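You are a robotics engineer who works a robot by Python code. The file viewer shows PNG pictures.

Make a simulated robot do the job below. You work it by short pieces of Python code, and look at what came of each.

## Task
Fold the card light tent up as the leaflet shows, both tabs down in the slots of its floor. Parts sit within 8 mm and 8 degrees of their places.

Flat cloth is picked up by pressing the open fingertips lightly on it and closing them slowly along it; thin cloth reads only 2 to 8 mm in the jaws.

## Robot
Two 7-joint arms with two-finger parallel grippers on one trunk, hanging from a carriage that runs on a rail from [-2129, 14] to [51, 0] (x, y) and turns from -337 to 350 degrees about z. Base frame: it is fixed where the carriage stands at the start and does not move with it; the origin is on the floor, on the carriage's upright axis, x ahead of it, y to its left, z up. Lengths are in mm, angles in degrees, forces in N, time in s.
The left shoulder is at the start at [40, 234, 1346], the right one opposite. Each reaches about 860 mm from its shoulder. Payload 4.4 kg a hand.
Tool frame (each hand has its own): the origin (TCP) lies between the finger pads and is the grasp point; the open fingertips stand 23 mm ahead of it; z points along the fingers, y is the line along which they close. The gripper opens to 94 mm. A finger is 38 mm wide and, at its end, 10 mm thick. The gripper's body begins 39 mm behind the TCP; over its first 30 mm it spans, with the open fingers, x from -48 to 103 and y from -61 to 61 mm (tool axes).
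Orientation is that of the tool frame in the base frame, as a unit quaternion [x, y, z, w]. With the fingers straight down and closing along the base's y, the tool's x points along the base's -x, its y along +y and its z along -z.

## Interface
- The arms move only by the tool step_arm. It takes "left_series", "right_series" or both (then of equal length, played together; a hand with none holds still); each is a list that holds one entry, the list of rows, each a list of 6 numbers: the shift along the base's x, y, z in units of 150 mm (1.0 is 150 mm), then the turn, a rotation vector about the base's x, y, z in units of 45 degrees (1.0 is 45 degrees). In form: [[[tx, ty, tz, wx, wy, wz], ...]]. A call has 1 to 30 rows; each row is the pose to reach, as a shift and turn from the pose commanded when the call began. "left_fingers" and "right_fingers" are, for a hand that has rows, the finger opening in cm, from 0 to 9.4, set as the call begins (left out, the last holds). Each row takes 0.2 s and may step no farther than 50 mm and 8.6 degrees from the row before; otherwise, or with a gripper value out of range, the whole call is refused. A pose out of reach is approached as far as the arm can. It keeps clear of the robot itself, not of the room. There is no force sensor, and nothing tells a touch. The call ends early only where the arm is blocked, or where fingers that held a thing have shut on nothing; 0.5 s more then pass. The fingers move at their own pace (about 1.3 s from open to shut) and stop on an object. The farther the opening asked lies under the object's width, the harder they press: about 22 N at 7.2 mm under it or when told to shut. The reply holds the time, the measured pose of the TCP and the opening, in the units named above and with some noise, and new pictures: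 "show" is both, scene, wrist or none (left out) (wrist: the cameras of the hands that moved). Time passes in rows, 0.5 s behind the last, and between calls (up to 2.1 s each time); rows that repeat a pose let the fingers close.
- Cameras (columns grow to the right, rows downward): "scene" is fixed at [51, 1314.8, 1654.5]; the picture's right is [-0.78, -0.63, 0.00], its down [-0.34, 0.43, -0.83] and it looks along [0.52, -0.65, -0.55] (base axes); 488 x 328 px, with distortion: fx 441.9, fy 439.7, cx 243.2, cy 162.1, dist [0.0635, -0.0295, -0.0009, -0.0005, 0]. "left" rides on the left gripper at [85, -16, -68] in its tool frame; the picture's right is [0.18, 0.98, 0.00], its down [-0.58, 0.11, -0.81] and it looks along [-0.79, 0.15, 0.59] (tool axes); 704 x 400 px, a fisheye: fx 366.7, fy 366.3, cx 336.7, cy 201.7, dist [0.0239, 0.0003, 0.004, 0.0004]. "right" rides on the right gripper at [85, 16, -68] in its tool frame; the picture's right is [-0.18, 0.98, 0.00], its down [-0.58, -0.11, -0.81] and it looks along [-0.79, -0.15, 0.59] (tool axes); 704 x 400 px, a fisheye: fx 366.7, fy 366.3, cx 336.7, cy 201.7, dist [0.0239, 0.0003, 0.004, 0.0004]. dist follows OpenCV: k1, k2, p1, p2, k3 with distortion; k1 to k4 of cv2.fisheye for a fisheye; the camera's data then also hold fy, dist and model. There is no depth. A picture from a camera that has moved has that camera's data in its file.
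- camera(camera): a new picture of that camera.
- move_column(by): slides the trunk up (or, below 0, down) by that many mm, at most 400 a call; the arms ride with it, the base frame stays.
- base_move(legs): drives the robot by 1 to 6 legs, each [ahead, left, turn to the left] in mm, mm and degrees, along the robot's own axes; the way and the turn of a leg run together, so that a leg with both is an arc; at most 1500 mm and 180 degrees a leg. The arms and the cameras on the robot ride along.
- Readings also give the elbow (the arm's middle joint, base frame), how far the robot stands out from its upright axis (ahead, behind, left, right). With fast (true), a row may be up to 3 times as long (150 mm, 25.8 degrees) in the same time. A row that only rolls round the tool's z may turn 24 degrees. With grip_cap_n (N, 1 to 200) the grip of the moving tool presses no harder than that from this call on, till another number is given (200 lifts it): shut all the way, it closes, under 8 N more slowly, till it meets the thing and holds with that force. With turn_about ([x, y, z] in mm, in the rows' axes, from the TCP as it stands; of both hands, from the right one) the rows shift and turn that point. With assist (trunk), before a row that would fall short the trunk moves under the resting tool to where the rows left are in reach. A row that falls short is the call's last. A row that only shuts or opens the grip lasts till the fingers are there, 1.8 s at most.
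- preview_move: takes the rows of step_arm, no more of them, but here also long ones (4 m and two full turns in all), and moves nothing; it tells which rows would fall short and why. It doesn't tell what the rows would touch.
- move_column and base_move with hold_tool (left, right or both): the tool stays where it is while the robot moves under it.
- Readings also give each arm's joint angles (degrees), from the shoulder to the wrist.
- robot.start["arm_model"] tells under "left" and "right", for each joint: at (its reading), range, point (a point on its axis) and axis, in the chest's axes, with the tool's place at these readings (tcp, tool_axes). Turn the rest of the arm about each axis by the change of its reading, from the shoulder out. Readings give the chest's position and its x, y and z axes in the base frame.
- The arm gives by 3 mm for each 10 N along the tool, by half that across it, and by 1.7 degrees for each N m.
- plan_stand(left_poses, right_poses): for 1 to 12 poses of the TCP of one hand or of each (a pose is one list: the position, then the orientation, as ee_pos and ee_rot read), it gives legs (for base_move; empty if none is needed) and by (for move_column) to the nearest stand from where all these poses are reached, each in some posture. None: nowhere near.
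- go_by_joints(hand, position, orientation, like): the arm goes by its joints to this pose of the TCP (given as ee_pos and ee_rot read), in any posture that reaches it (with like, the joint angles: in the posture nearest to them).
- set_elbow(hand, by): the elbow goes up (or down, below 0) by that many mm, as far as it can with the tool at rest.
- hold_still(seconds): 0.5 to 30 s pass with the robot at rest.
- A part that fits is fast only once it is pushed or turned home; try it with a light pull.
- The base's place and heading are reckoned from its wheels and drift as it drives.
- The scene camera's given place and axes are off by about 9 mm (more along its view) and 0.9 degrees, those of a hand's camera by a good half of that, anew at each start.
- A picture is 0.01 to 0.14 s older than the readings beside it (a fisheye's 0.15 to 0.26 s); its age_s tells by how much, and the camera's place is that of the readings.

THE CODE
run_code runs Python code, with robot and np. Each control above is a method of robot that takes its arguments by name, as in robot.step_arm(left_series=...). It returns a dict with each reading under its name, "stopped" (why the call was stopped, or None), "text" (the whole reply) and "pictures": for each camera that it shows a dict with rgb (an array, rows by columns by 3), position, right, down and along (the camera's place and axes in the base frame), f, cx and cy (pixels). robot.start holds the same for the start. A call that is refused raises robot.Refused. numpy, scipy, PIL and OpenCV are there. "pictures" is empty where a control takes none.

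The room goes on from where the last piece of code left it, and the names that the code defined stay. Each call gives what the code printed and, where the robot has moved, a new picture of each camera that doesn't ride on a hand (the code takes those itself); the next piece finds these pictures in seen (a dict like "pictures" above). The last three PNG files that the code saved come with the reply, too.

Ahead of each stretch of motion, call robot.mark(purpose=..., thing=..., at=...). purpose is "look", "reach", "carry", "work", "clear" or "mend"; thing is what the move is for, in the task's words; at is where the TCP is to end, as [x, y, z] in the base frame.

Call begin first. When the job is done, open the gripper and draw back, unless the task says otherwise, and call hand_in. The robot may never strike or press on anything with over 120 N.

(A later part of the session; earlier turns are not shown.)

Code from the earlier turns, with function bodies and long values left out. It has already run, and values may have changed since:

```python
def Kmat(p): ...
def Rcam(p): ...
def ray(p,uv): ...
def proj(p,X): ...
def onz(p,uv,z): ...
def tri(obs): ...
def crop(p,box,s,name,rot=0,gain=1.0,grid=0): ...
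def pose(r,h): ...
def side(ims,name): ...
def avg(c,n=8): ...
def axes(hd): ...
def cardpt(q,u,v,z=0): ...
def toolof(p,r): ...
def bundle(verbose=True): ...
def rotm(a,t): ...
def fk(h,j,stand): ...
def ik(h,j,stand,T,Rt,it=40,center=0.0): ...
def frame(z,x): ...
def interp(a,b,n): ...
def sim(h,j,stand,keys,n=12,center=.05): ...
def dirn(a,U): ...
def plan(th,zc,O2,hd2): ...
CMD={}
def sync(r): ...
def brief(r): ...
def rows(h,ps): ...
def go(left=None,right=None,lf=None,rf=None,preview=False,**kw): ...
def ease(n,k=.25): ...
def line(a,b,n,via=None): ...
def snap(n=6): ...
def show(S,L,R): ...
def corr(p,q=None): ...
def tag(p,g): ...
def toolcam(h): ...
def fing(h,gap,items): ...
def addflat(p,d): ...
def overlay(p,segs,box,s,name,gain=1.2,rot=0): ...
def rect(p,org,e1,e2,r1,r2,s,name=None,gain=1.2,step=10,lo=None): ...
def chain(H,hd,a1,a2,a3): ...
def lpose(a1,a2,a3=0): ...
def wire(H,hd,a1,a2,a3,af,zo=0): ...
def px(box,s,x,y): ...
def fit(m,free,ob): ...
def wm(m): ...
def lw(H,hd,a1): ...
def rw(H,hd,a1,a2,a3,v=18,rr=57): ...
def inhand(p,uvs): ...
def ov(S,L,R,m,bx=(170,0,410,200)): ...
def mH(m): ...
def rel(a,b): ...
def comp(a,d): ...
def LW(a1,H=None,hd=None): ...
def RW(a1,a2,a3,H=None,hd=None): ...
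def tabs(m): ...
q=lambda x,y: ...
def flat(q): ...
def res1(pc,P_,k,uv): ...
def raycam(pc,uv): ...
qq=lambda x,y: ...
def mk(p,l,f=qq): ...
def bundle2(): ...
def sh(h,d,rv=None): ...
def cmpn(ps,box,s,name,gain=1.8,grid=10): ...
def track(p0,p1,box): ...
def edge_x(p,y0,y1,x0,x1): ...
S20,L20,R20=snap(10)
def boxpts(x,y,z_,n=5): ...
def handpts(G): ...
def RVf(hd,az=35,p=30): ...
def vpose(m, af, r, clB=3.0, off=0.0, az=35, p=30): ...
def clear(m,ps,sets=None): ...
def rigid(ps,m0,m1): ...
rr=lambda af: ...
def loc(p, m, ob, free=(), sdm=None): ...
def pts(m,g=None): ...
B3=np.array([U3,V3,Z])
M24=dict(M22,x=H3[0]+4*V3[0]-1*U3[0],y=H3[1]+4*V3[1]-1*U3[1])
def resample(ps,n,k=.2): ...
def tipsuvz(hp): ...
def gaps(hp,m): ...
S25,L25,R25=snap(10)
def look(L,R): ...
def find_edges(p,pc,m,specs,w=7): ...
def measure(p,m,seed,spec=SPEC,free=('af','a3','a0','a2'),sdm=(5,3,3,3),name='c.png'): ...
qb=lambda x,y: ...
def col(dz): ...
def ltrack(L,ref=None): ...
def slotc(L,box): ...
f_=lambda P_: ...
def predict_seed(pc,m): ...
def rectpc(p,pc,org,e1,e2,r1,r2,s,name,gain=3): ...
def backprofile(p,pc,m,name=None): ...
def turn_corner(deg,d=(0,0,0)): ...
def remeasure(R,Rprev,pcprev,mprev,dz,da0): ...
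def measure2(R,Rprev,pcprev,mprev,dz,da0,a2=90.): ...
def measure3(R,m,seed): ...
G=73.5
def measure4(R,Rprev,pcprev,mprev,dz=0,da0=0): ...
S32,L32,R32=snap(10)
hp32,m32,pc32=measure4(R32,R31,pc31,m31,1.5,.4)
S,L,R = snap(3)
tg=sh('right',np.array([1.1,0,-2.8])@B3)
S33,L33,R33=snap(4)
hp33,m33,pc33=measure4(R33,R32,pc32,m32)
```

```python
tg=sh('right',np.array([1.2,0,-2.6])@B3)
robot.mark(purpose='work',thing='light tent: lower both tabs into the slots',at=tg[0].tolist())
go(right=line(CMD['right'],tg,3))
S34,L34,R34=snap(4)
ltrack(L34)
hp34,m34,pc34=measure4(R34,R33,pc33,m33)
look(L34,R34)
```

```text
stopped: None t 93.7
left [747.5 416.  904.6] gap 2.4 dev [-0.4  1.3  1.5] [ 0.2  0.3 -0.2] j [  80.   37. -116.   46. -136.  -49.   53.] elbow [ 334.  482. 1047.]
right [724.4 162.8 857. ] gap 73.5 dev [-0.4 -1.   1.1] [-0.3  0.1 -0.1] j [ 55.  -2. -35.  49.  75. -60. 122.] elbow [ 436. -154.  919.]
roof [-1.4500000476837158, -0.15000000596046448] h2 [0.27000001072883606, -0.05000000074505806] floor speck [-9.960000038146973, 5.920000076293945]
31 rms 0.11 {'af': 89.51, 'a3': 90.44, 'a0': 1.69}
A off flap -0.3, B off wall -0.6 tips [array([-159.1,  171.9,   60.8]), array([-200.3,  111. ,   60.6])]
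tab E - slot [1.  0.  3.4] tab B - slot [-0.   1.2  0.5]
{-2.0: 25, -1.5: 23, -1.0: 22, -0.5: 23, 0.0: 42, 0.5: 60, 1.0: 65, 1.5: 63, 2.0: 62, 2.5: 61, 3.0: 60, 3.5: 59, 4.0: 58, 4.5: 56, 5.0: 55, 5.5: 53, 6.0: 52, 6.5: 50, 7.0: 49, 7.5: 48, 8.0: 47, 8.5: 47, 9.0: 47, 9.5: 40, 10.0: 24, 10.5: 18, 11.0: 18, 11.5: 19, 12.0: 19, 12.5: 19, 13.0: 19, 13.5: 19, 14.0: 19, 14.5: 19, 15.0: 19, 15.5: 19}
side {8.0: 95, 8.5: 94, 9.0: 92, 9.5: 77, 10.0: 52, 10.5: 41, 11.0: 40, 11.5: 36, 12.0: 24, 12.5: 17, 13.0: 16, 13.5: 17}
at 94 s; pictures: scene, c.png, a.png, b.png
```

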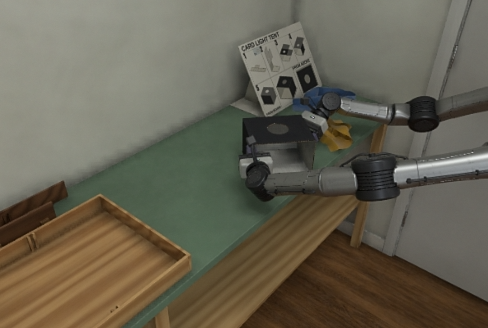

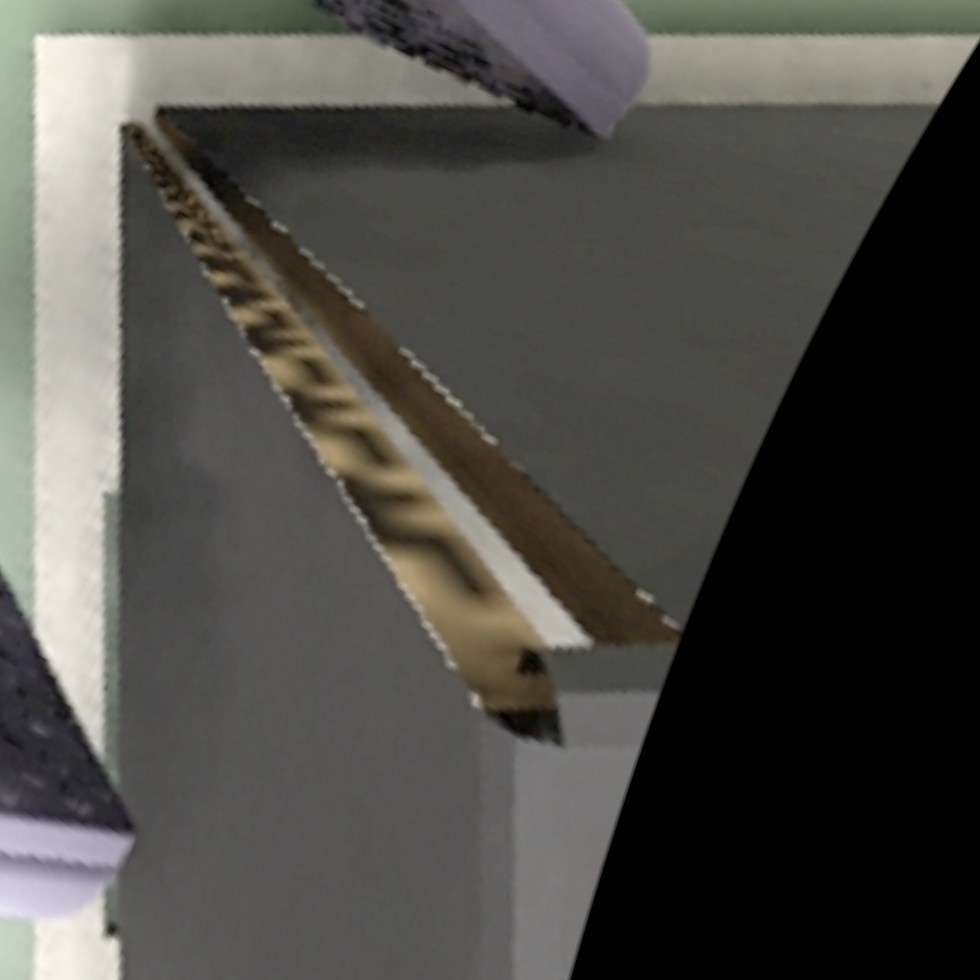

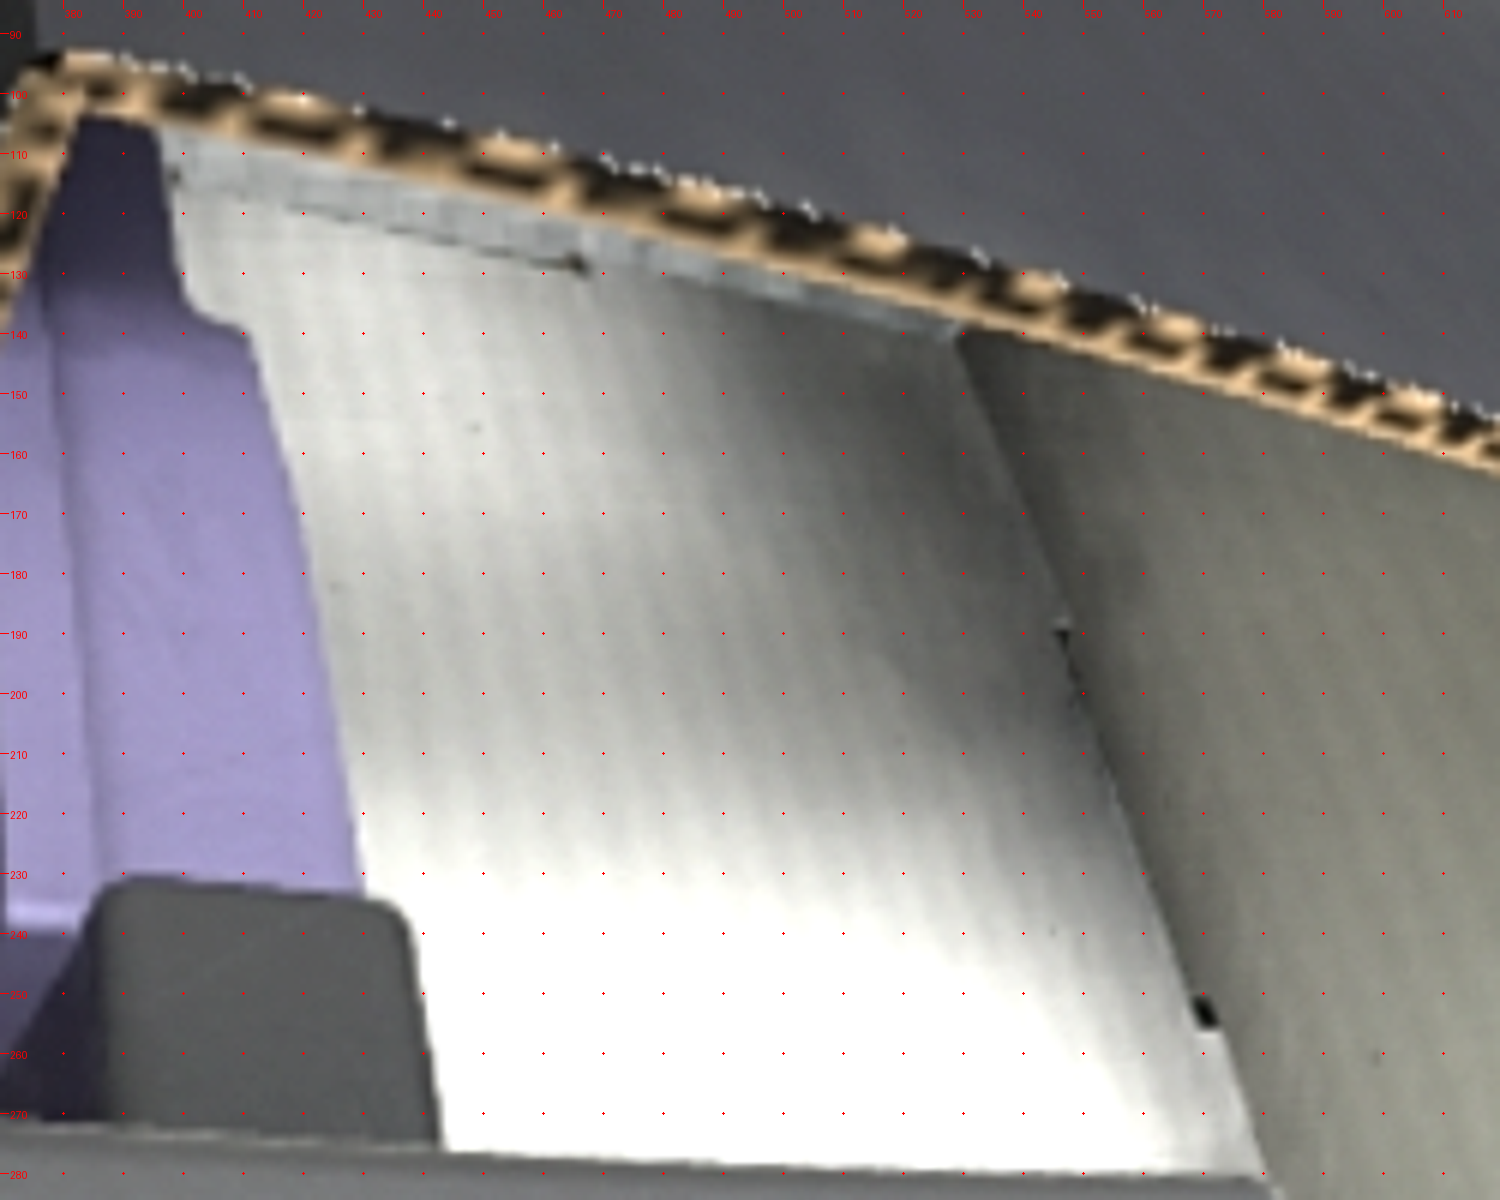

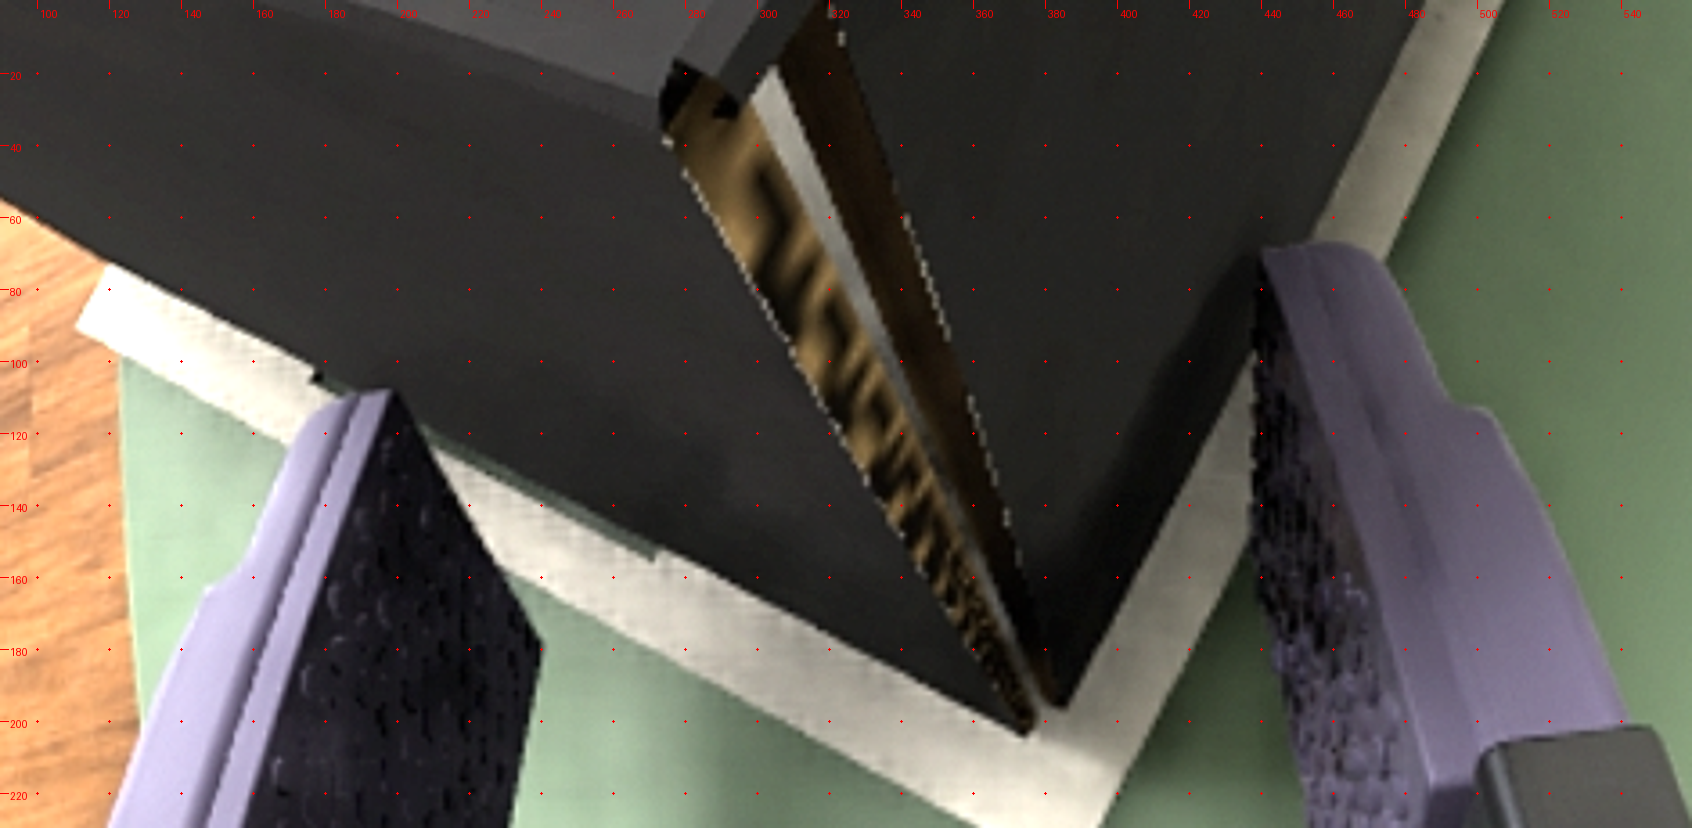

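```python
cmpn([L25,L33,L34],(530,175,595,275),8,'a.png',gain=1.8)
crop(L34,(385,100,545,150),10,'b.png',gain=1.8,grid=10)
crop(R34,(160,85,300,175),11,'c.png',gain=2.4,grid=10)
print(pc34['position'] if isinstance(pc34,dict) else pc34)
P_=pts(m34);print(B3@(np.array(pc34['position'])-P_['fbk']))
```

```text
[742.6 139.6 960.8]
[  3.1   1.1 157.7]
at 94 s; pictures: a.png, b.png, c.png
```

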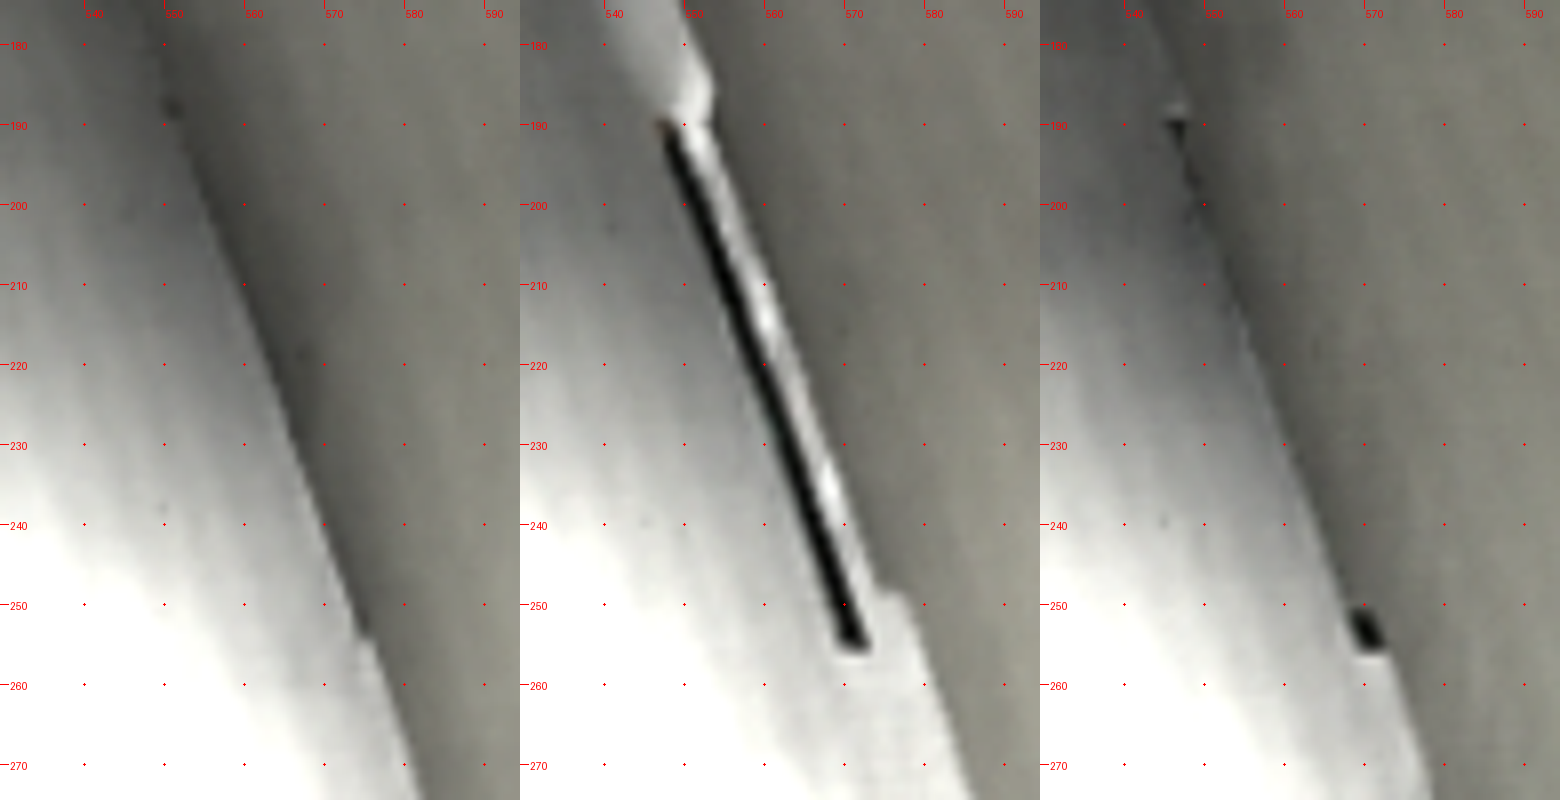

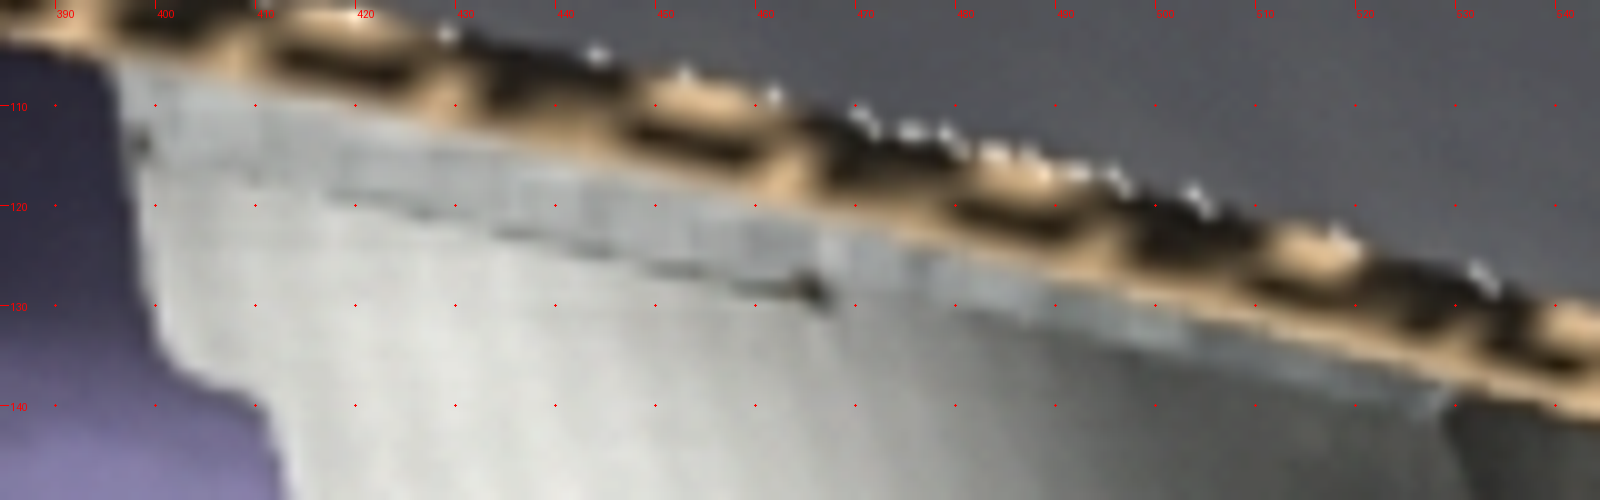

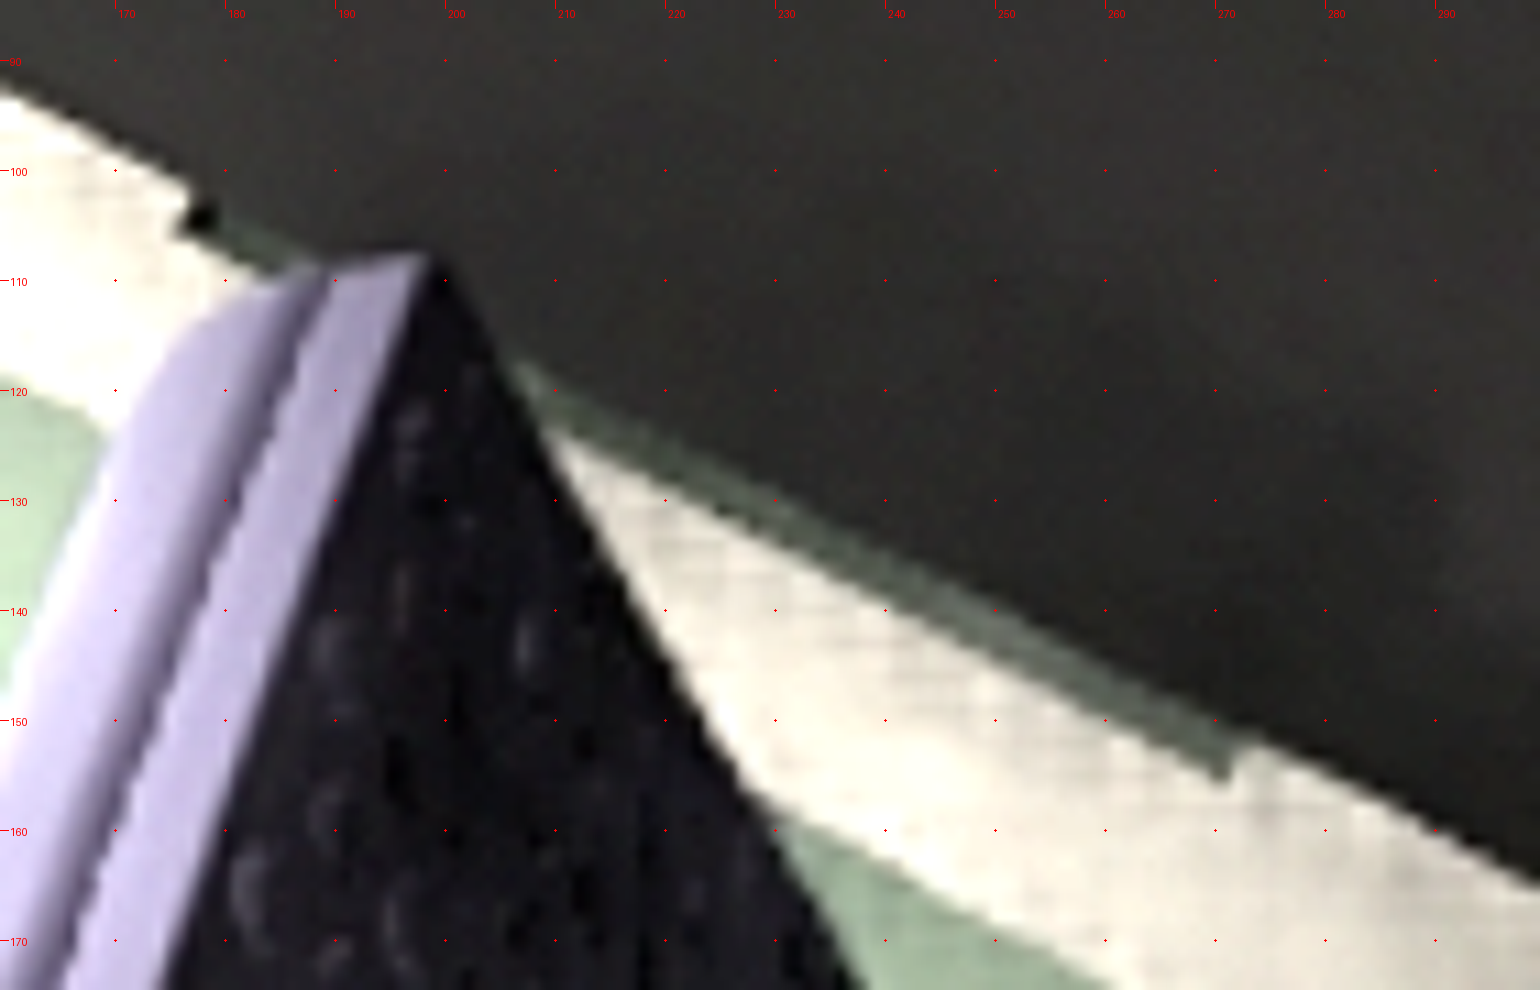

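```python
tg=sh('right',np.array([-0.9,-0.2,-1.0])@B3)
robot.mark(purpose='work',thing='light tent: lower both tabs into the slots',at=tg[0].tolist())
go(right=line(CMD['right'],tg,3,via=[CMD['right'][0]+np.array([-0.9,-0.1,0])@B3]))
S35,L35,R35=snap(4)
ltrack(L35)
hp35,m35,pc35=measure4(R35,R34,pc34,m34)
look(L35,R35)
```

```text
stopped: None t 94.4
left [747.4 415.3 904.6] gap 2.4 dev [-0.5  0.6  1.5] [ 0.2  0.2 -0.3] j [  80.   37. -116.   46. -136.  -50.   53.] elbow [ 334.  482. 1047.]
right [724.3 162.2 855.7] gap 73.7 dev [ 0.2 -1.   0.8] [-0.2 -0.  -0.1] j [ 55.  -2. -35.  50.  75. -60. 122.] elbow [ 434. -155.  915.]
roof [-1.4600000381469727, -0.05999999865889549] h2 [0.44999998807907104, 0.019999999552965164] floor speck [-10.170000076293945, 5.909999847412109]
31 rms 0.10 {'af': 89.51, 'a3': 90.48, 'a0': 1.68}
A off flap -0.4, B off wall -0.7 tips [array([-159. ,  171.8,   60.8]), array([-200.2,  110.8,   60.4])]
tab E - slot [1.1 0.  3.4] tab B - slot [-0.   1.2  0.4]
{-2.0: 25, -1.5: 23, -1.0: 22, -0.5: 23, 0.0: 42, 0.5: 60, 1.0: 65, 1.5: 64, 2.0: 63, 2.5: 62, 3.0: 61, 3.5: 59, 4.0: 58, 4.5: 56, 5.0: 55, 5.5: 53, 6.0: 52, 6.5: 50, 7.0: 49, 7.5: 48, 8.0: 48, 8.5: 48, 9.0: 47, 9.5: 41, 10.0: 25, 10.5: 18, 11.0: 18, 11.5: 19, 12.0: 19, 12.5: 19, 13.0: 20, 13.5: 20, 14.0: 20, 14.5: 20, 15.0: 19, 15.5: 19}
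side {8.0: 94, 8.5: 94, 9.0: 94, 9.5: 82, 10.0: 56, 10.5: 42, 11.0: 41, 11.5: 38, 12.0: 27, 12.5: 17, 13.0: 16, 13.5: 16}
at 94 s; pictures: scene, c.png, a.png, b.png
```

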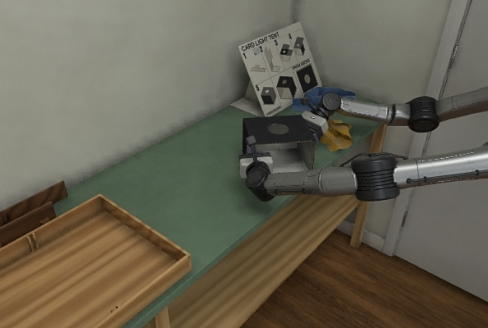

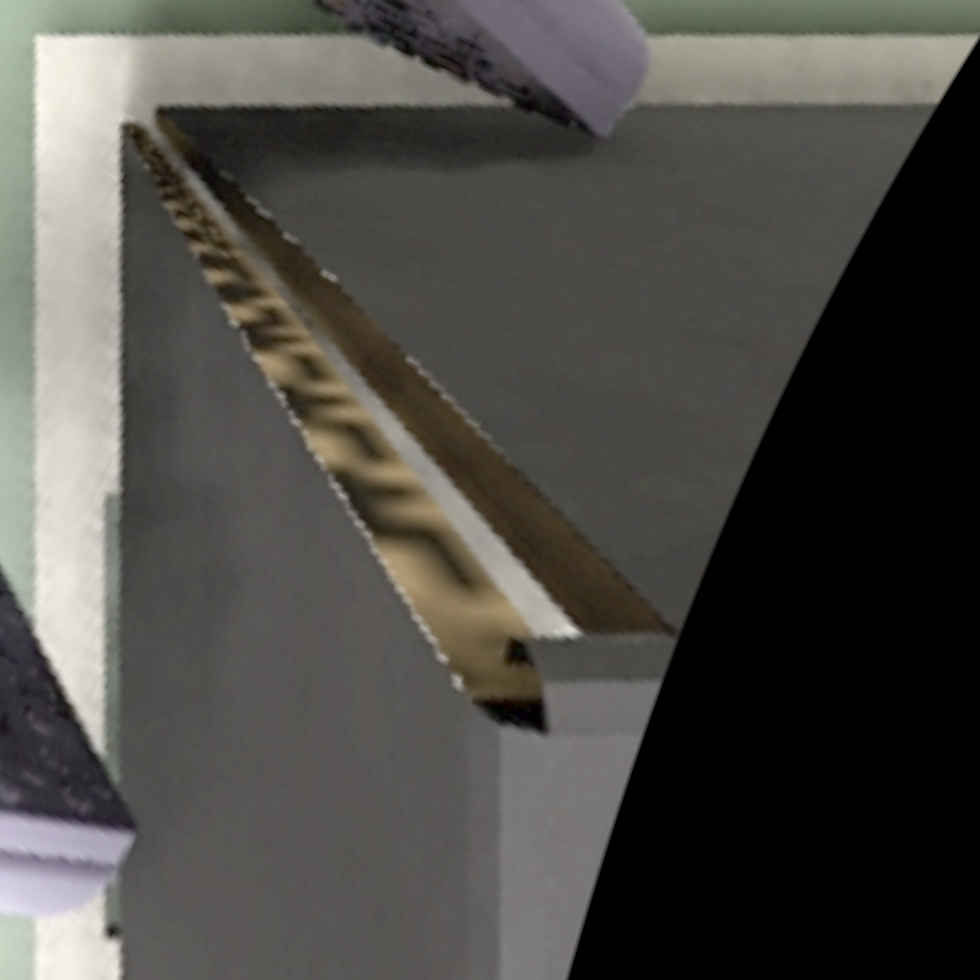

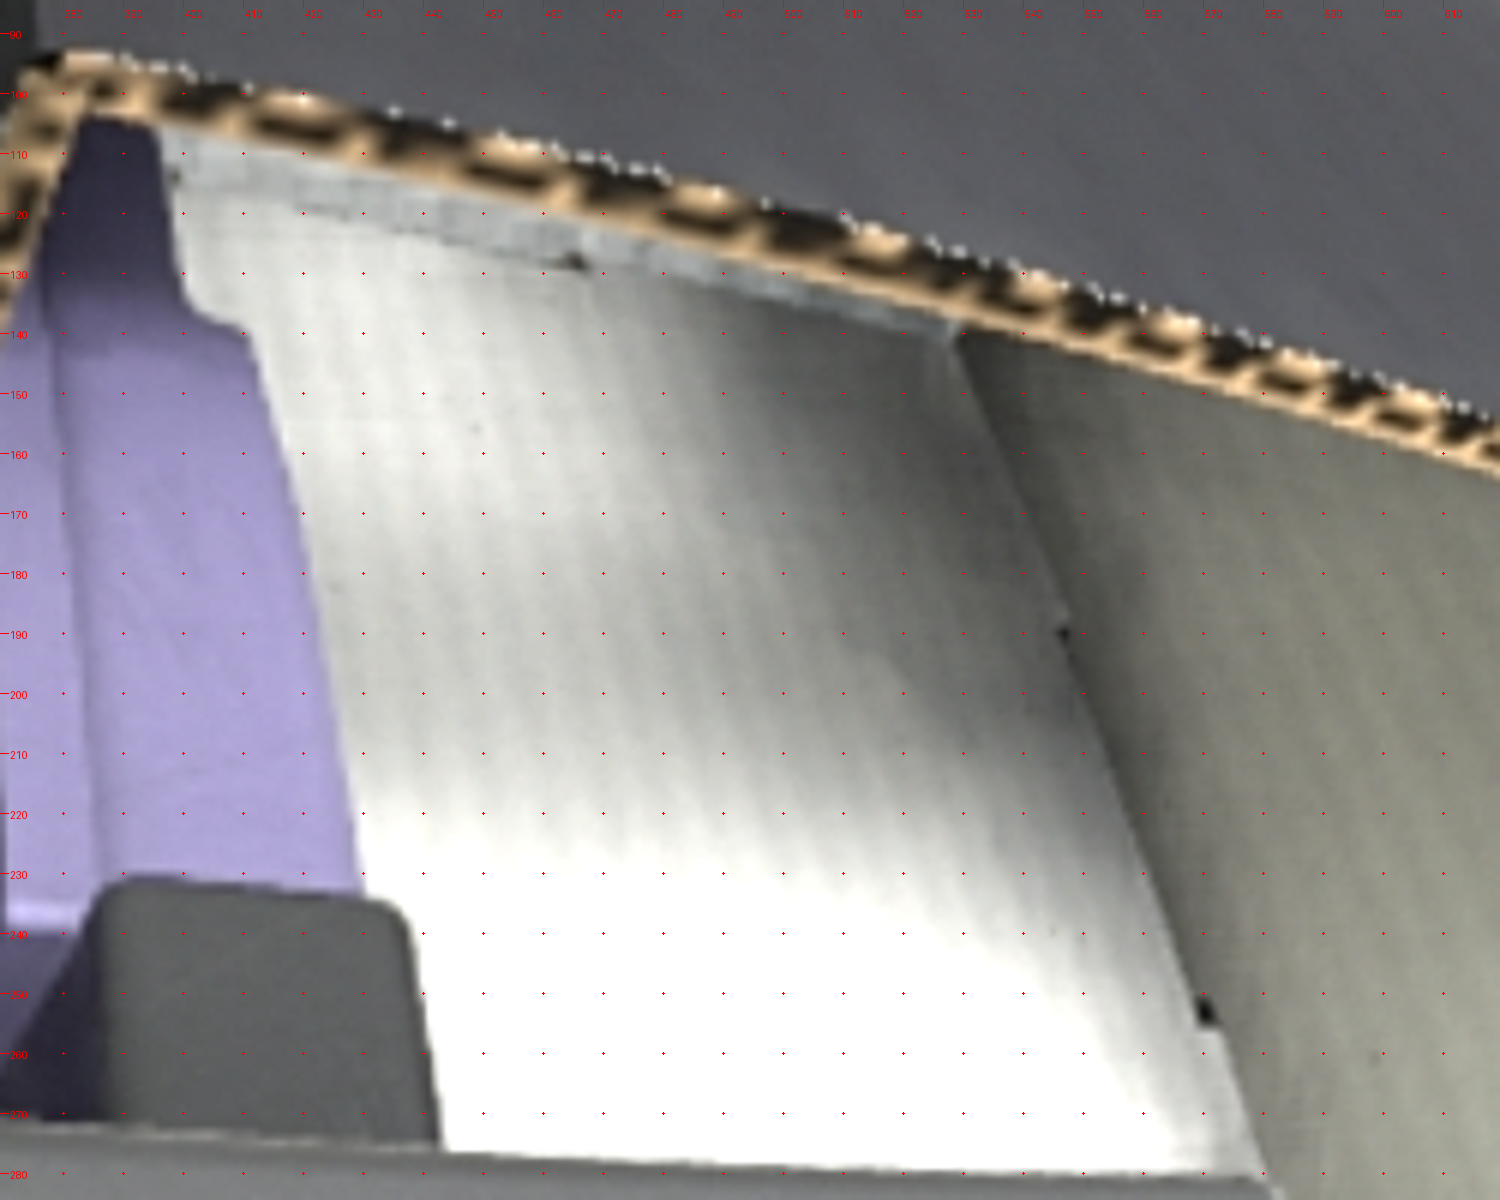

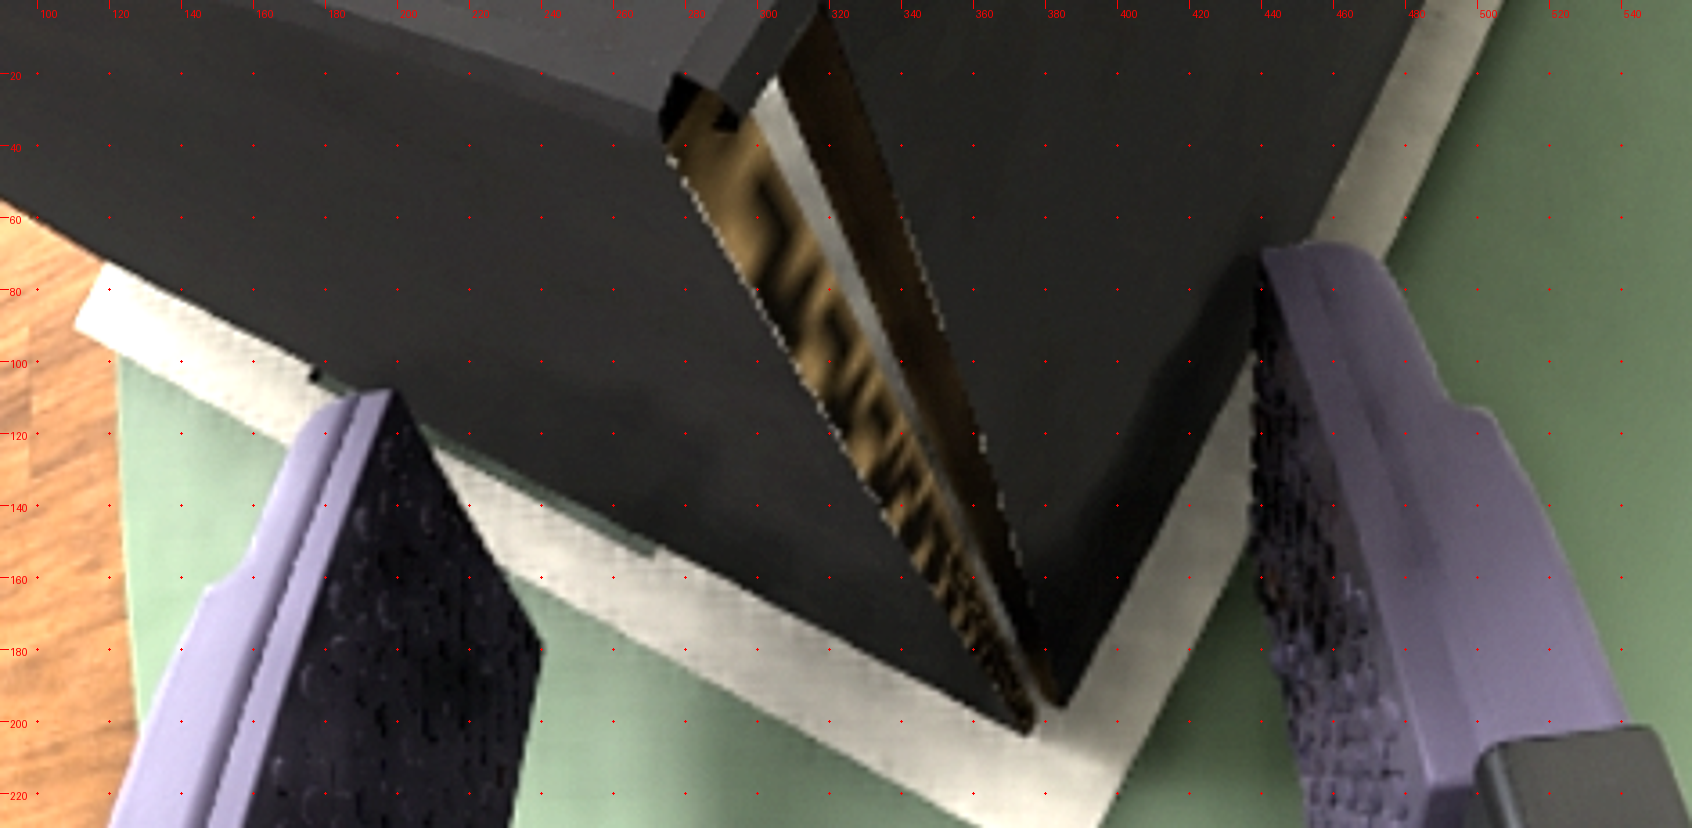

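```python
t1=sh('right',np.array([-2.0,0,-0.3])@B3)
t2=sh('right',np.array([-2.2,0,-3.8])@B3)
l2=sh('left',[0,0,-3.5])
robot.mark(purpose='work',thing='light tent: lower both tabs into the slots',at=t2[0].tolist())
go(left=[CMD['left']]*3+line(CMD['left'],l2,3),right=line(CMD['right'],t1,3)+line(t1,t2,3))
S36,L36,R36=snap(4)
ltrack(L36)
hp36,m36,pc36=measure4(R36,R35,pc35,m35,dz=-4,da0=-1.1)
look(L36,R36)
```

```text
stopped: None t 96.1
left [746.9 416.2 900.7] gap 2.4 dev [-1.   1.5  1.1] [-0.3  0.3 -0.4] j [  80.   36. -116.   44. -136.  -50.   53.] elbow [ 337.  480. 1043.]
right [723.9 159.7 852.1] gap 73.3 dev [ 1.3 -1.9  1. ] [-0.1  0.1 -0.1] j [ 54.  -1. -35.  50.  75. -59. 122.] elbow [ 435. -158.  915.]
roof [-1.4299999475479126, -0.15000000596046448] h2 [0.25999999046325684, -0.05999999865889549] floor speck [-7.090000152587891, 14.670000076293945]
31 rms 0.11 {'af': 89.6, 'a3': 89.59, 'a0': 0.57}
A off flap -0.2, B off wall 0.2 tips [array([-161.2,  171.9,   56.4]), array([-202.3,  111. ,   56. ])]
tab E - slot [-1.   0.  -0.5] tab B - slot [-0.   1.  -1.5]
{-2.0: 25, -1.5: 23, -1.0: 22, -0.5: 24, 0.0: 42, 0.5: 58, 1.0: 62, 1.5: 60, 2.0: 59, 2.5: 59, 3.0: 58, 3.5: 56, 4.0: 55, 4.5: 53, 5.0: 52, 5.5: 50, 6.0: 49, 6.5: 47, 7.0: 46, 7.5: 45, 8.0: 44, 8.5: 44, 9.0: 44, 9.5: 39, 10.0: 24, 10.5: 16, 11.0: 16, 11.5: 17, 12.0: 17, 12.5: 17, 13.0: 17, 13.5: 17, 14.0: 17, 14.5: 16, 15.0: 16, 15.5: 16}
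side {8.0: 82, 8.5: 82, 9.0: 82, 9.5: 65, 10.0: 32, 10.5: 15, 11.0: 15, 11.5: 16, 12.0: 16, 12.5: 16, 13.0: 16, 13.5: 16}
at 96 s; pictures: scene, c.png, a.png, b.png
```

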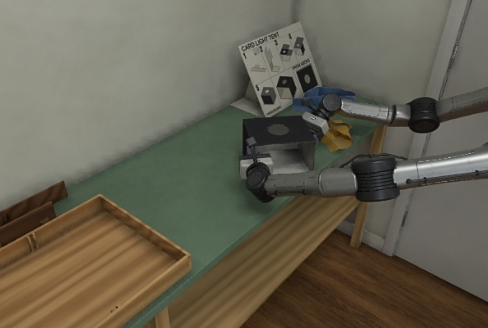

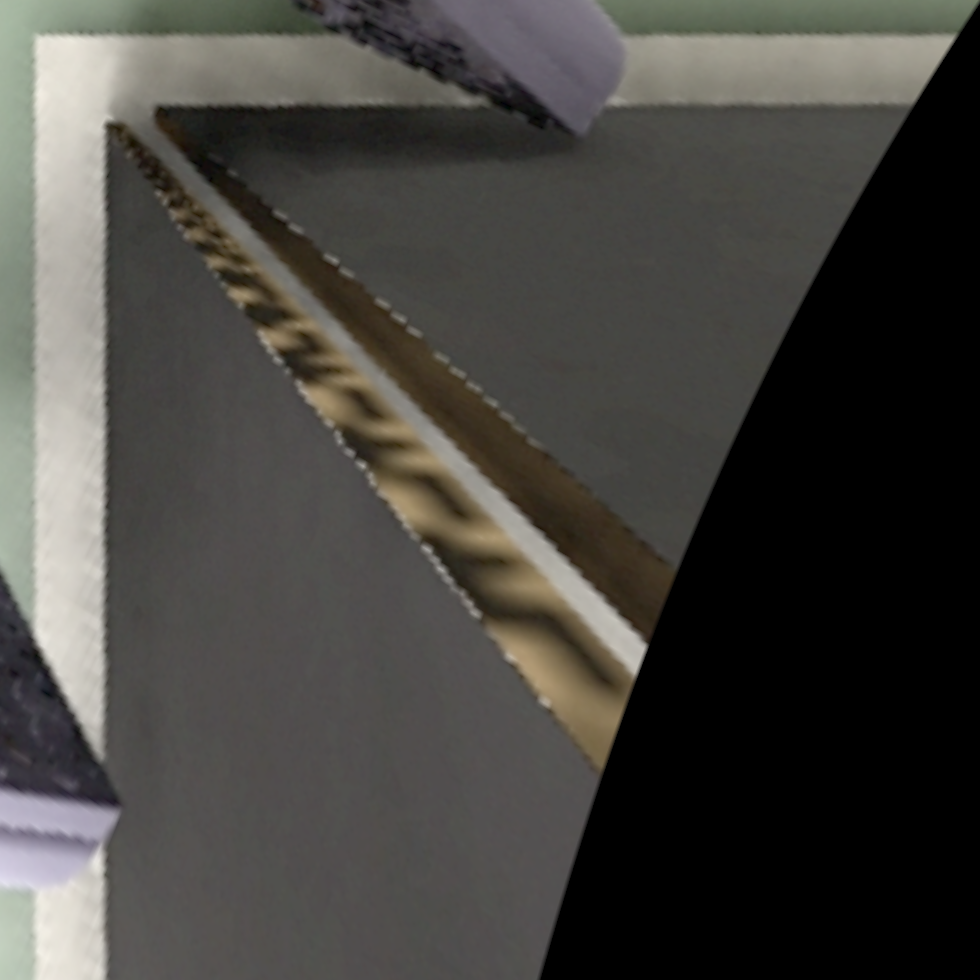

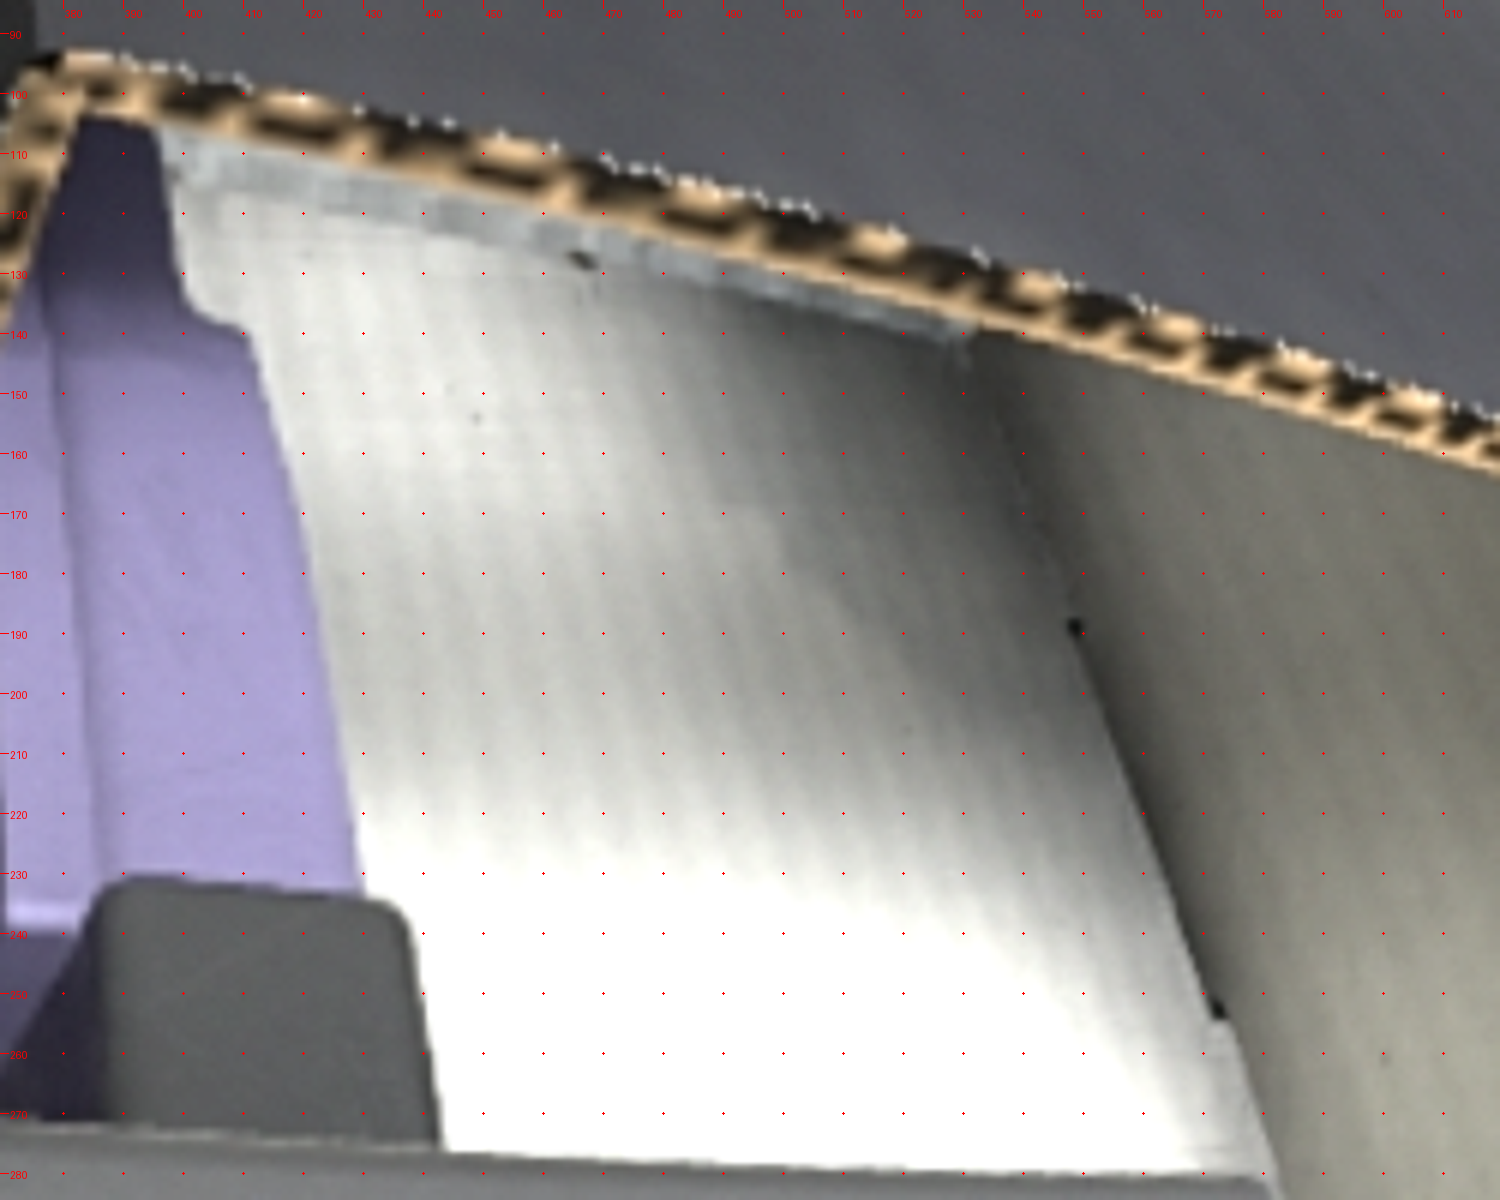

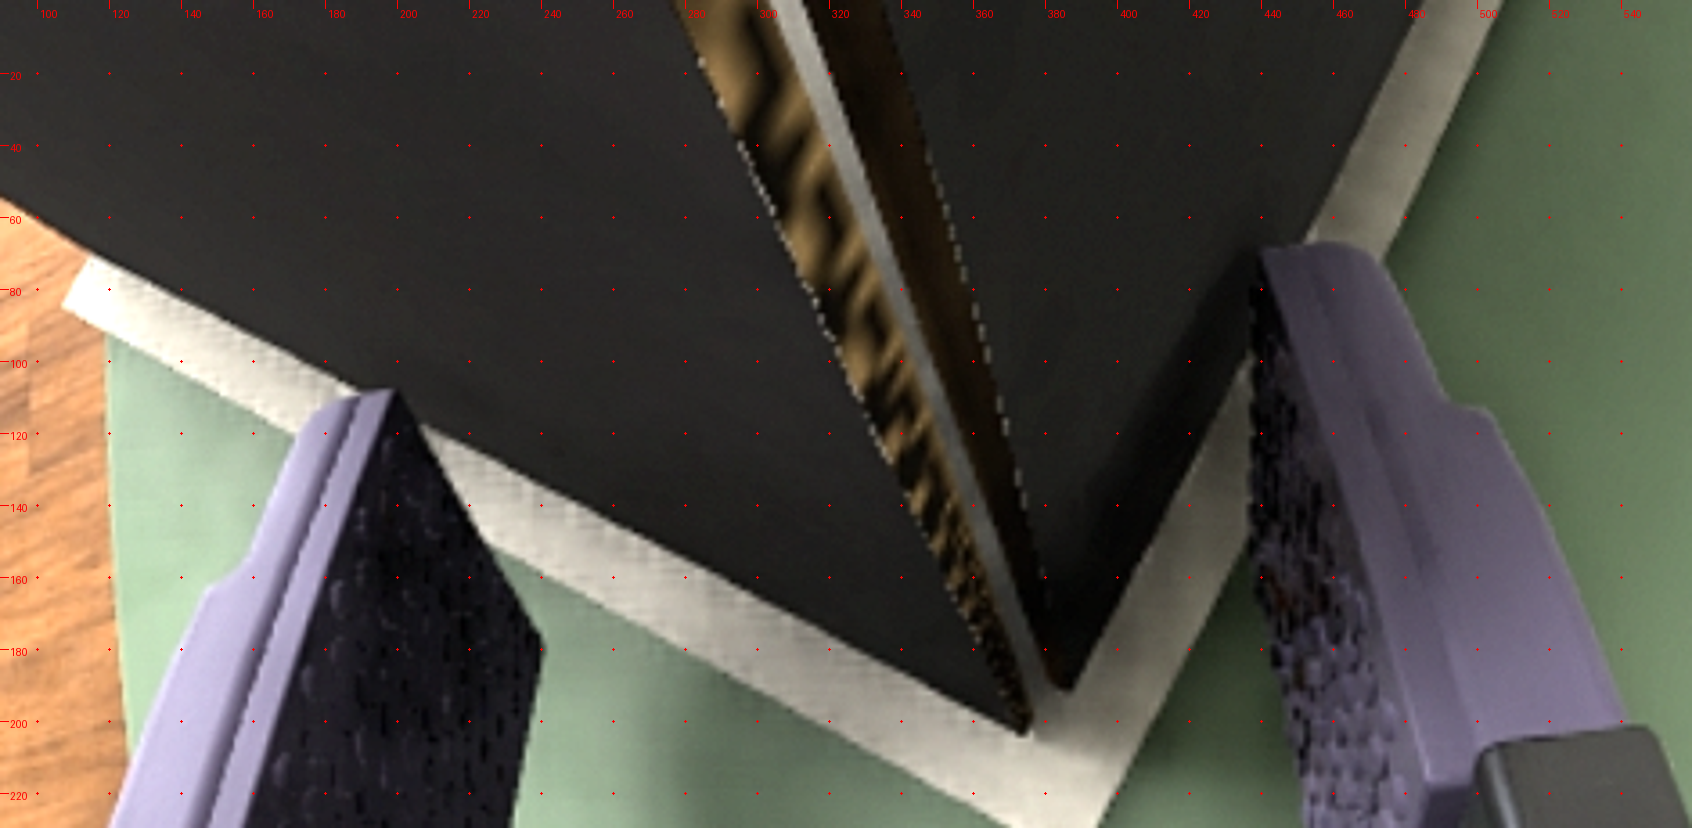

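```python
t2=sh('right',np.array([0.3,0,-2.2])@B3)
l2=sh('left',[0,0,-2.2])
robot.mark(purpose='work',thing='light tent: press both tabs home',at=l2[0].tolist())
go(left=line(CMD['left'],l2,3),right=line(CMD['right'],t2,3))
S37,L37,R37=snap(5)
ltrack(L37)
hp37,m37,pc37=measure4(R37,R36,pc36,m36,dz=-2,da0=-.55)
look(L37,R37)
cmpn([L20,L25,L35,L36,L37],(538,178,588,272),6.5,'c.png',gain=1.8)
```

```text
stopped: None t 96.8
left [746.5 415.5 899.9] gap 2.4 dev [-1.4  0.8  2.5] [-0.3  0.3 -0.2] j [  80.   37. -115.   45. -136.  -50.   53.] elbow [ 334.  478. 1045.]
right [722.3 160.9 849.5] gap 72.8 dev [-0.5 -0.9  0.6] [-0.1  0.  -0.1] j [ 54.  -1. -35.  50.  75. -59. 122.] elbow [ 432. -154.  918.]
roof [-1.409999966621399, -0.36000001430511475] h2 [-0.05999999865889549, -0.05999999865889549] floor speck [-6.429999828338623, 14.989999771118164]
31 rms 0.10 {'af': 89.62, 'a3': 89.61, 'a0': 0.05}
A off flap -0.0, B off wall 0.5 tips [array([-161.4,  172. ,   55.1]), array([-202.6,  111.2,   54.7])]
tab E - slot [-0.9 -0.  -2.3] tab B - slot [-0.   0.9 -2.4]
{-2.0: 28, -1.5: 27, -1.0: 26, -0.5: 27, 0.0: 43, 0.5: 60, 1.0: 65, 1.5: 63, 2.0: 63, 2.5: 62, 3.0: 61, 3.5: 59, 4.0: 58, 4.5: 56, 5.0: 55, 5.5: 53, 6.0: 52, 6.5: 50, 7.0: 49, 7.5: 48, 8.0: 47, 8.5: 47, 9.0: 47, 9.5: 42, 10.0: 26, 10.5: 18, 11.0: 17, 11.5: 18, 12.0: 18, 12.5: 18, 13.0: 18, 13.5: 18, 14.0: 18, 14.5: 18, 15.0: 17, 15.5: 17}
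side {8.0: 86, 8.5: 86, 9.0: 84, 9.5: 64, 10.0: 30, 10.5: 16, 11.0: 16, 11.5: 17, 12.0: 17, 12.5: 17, 13.0: 17, 13.5: 17}
at 97 s; pictures: scene, a.png, b.png, c.png
```

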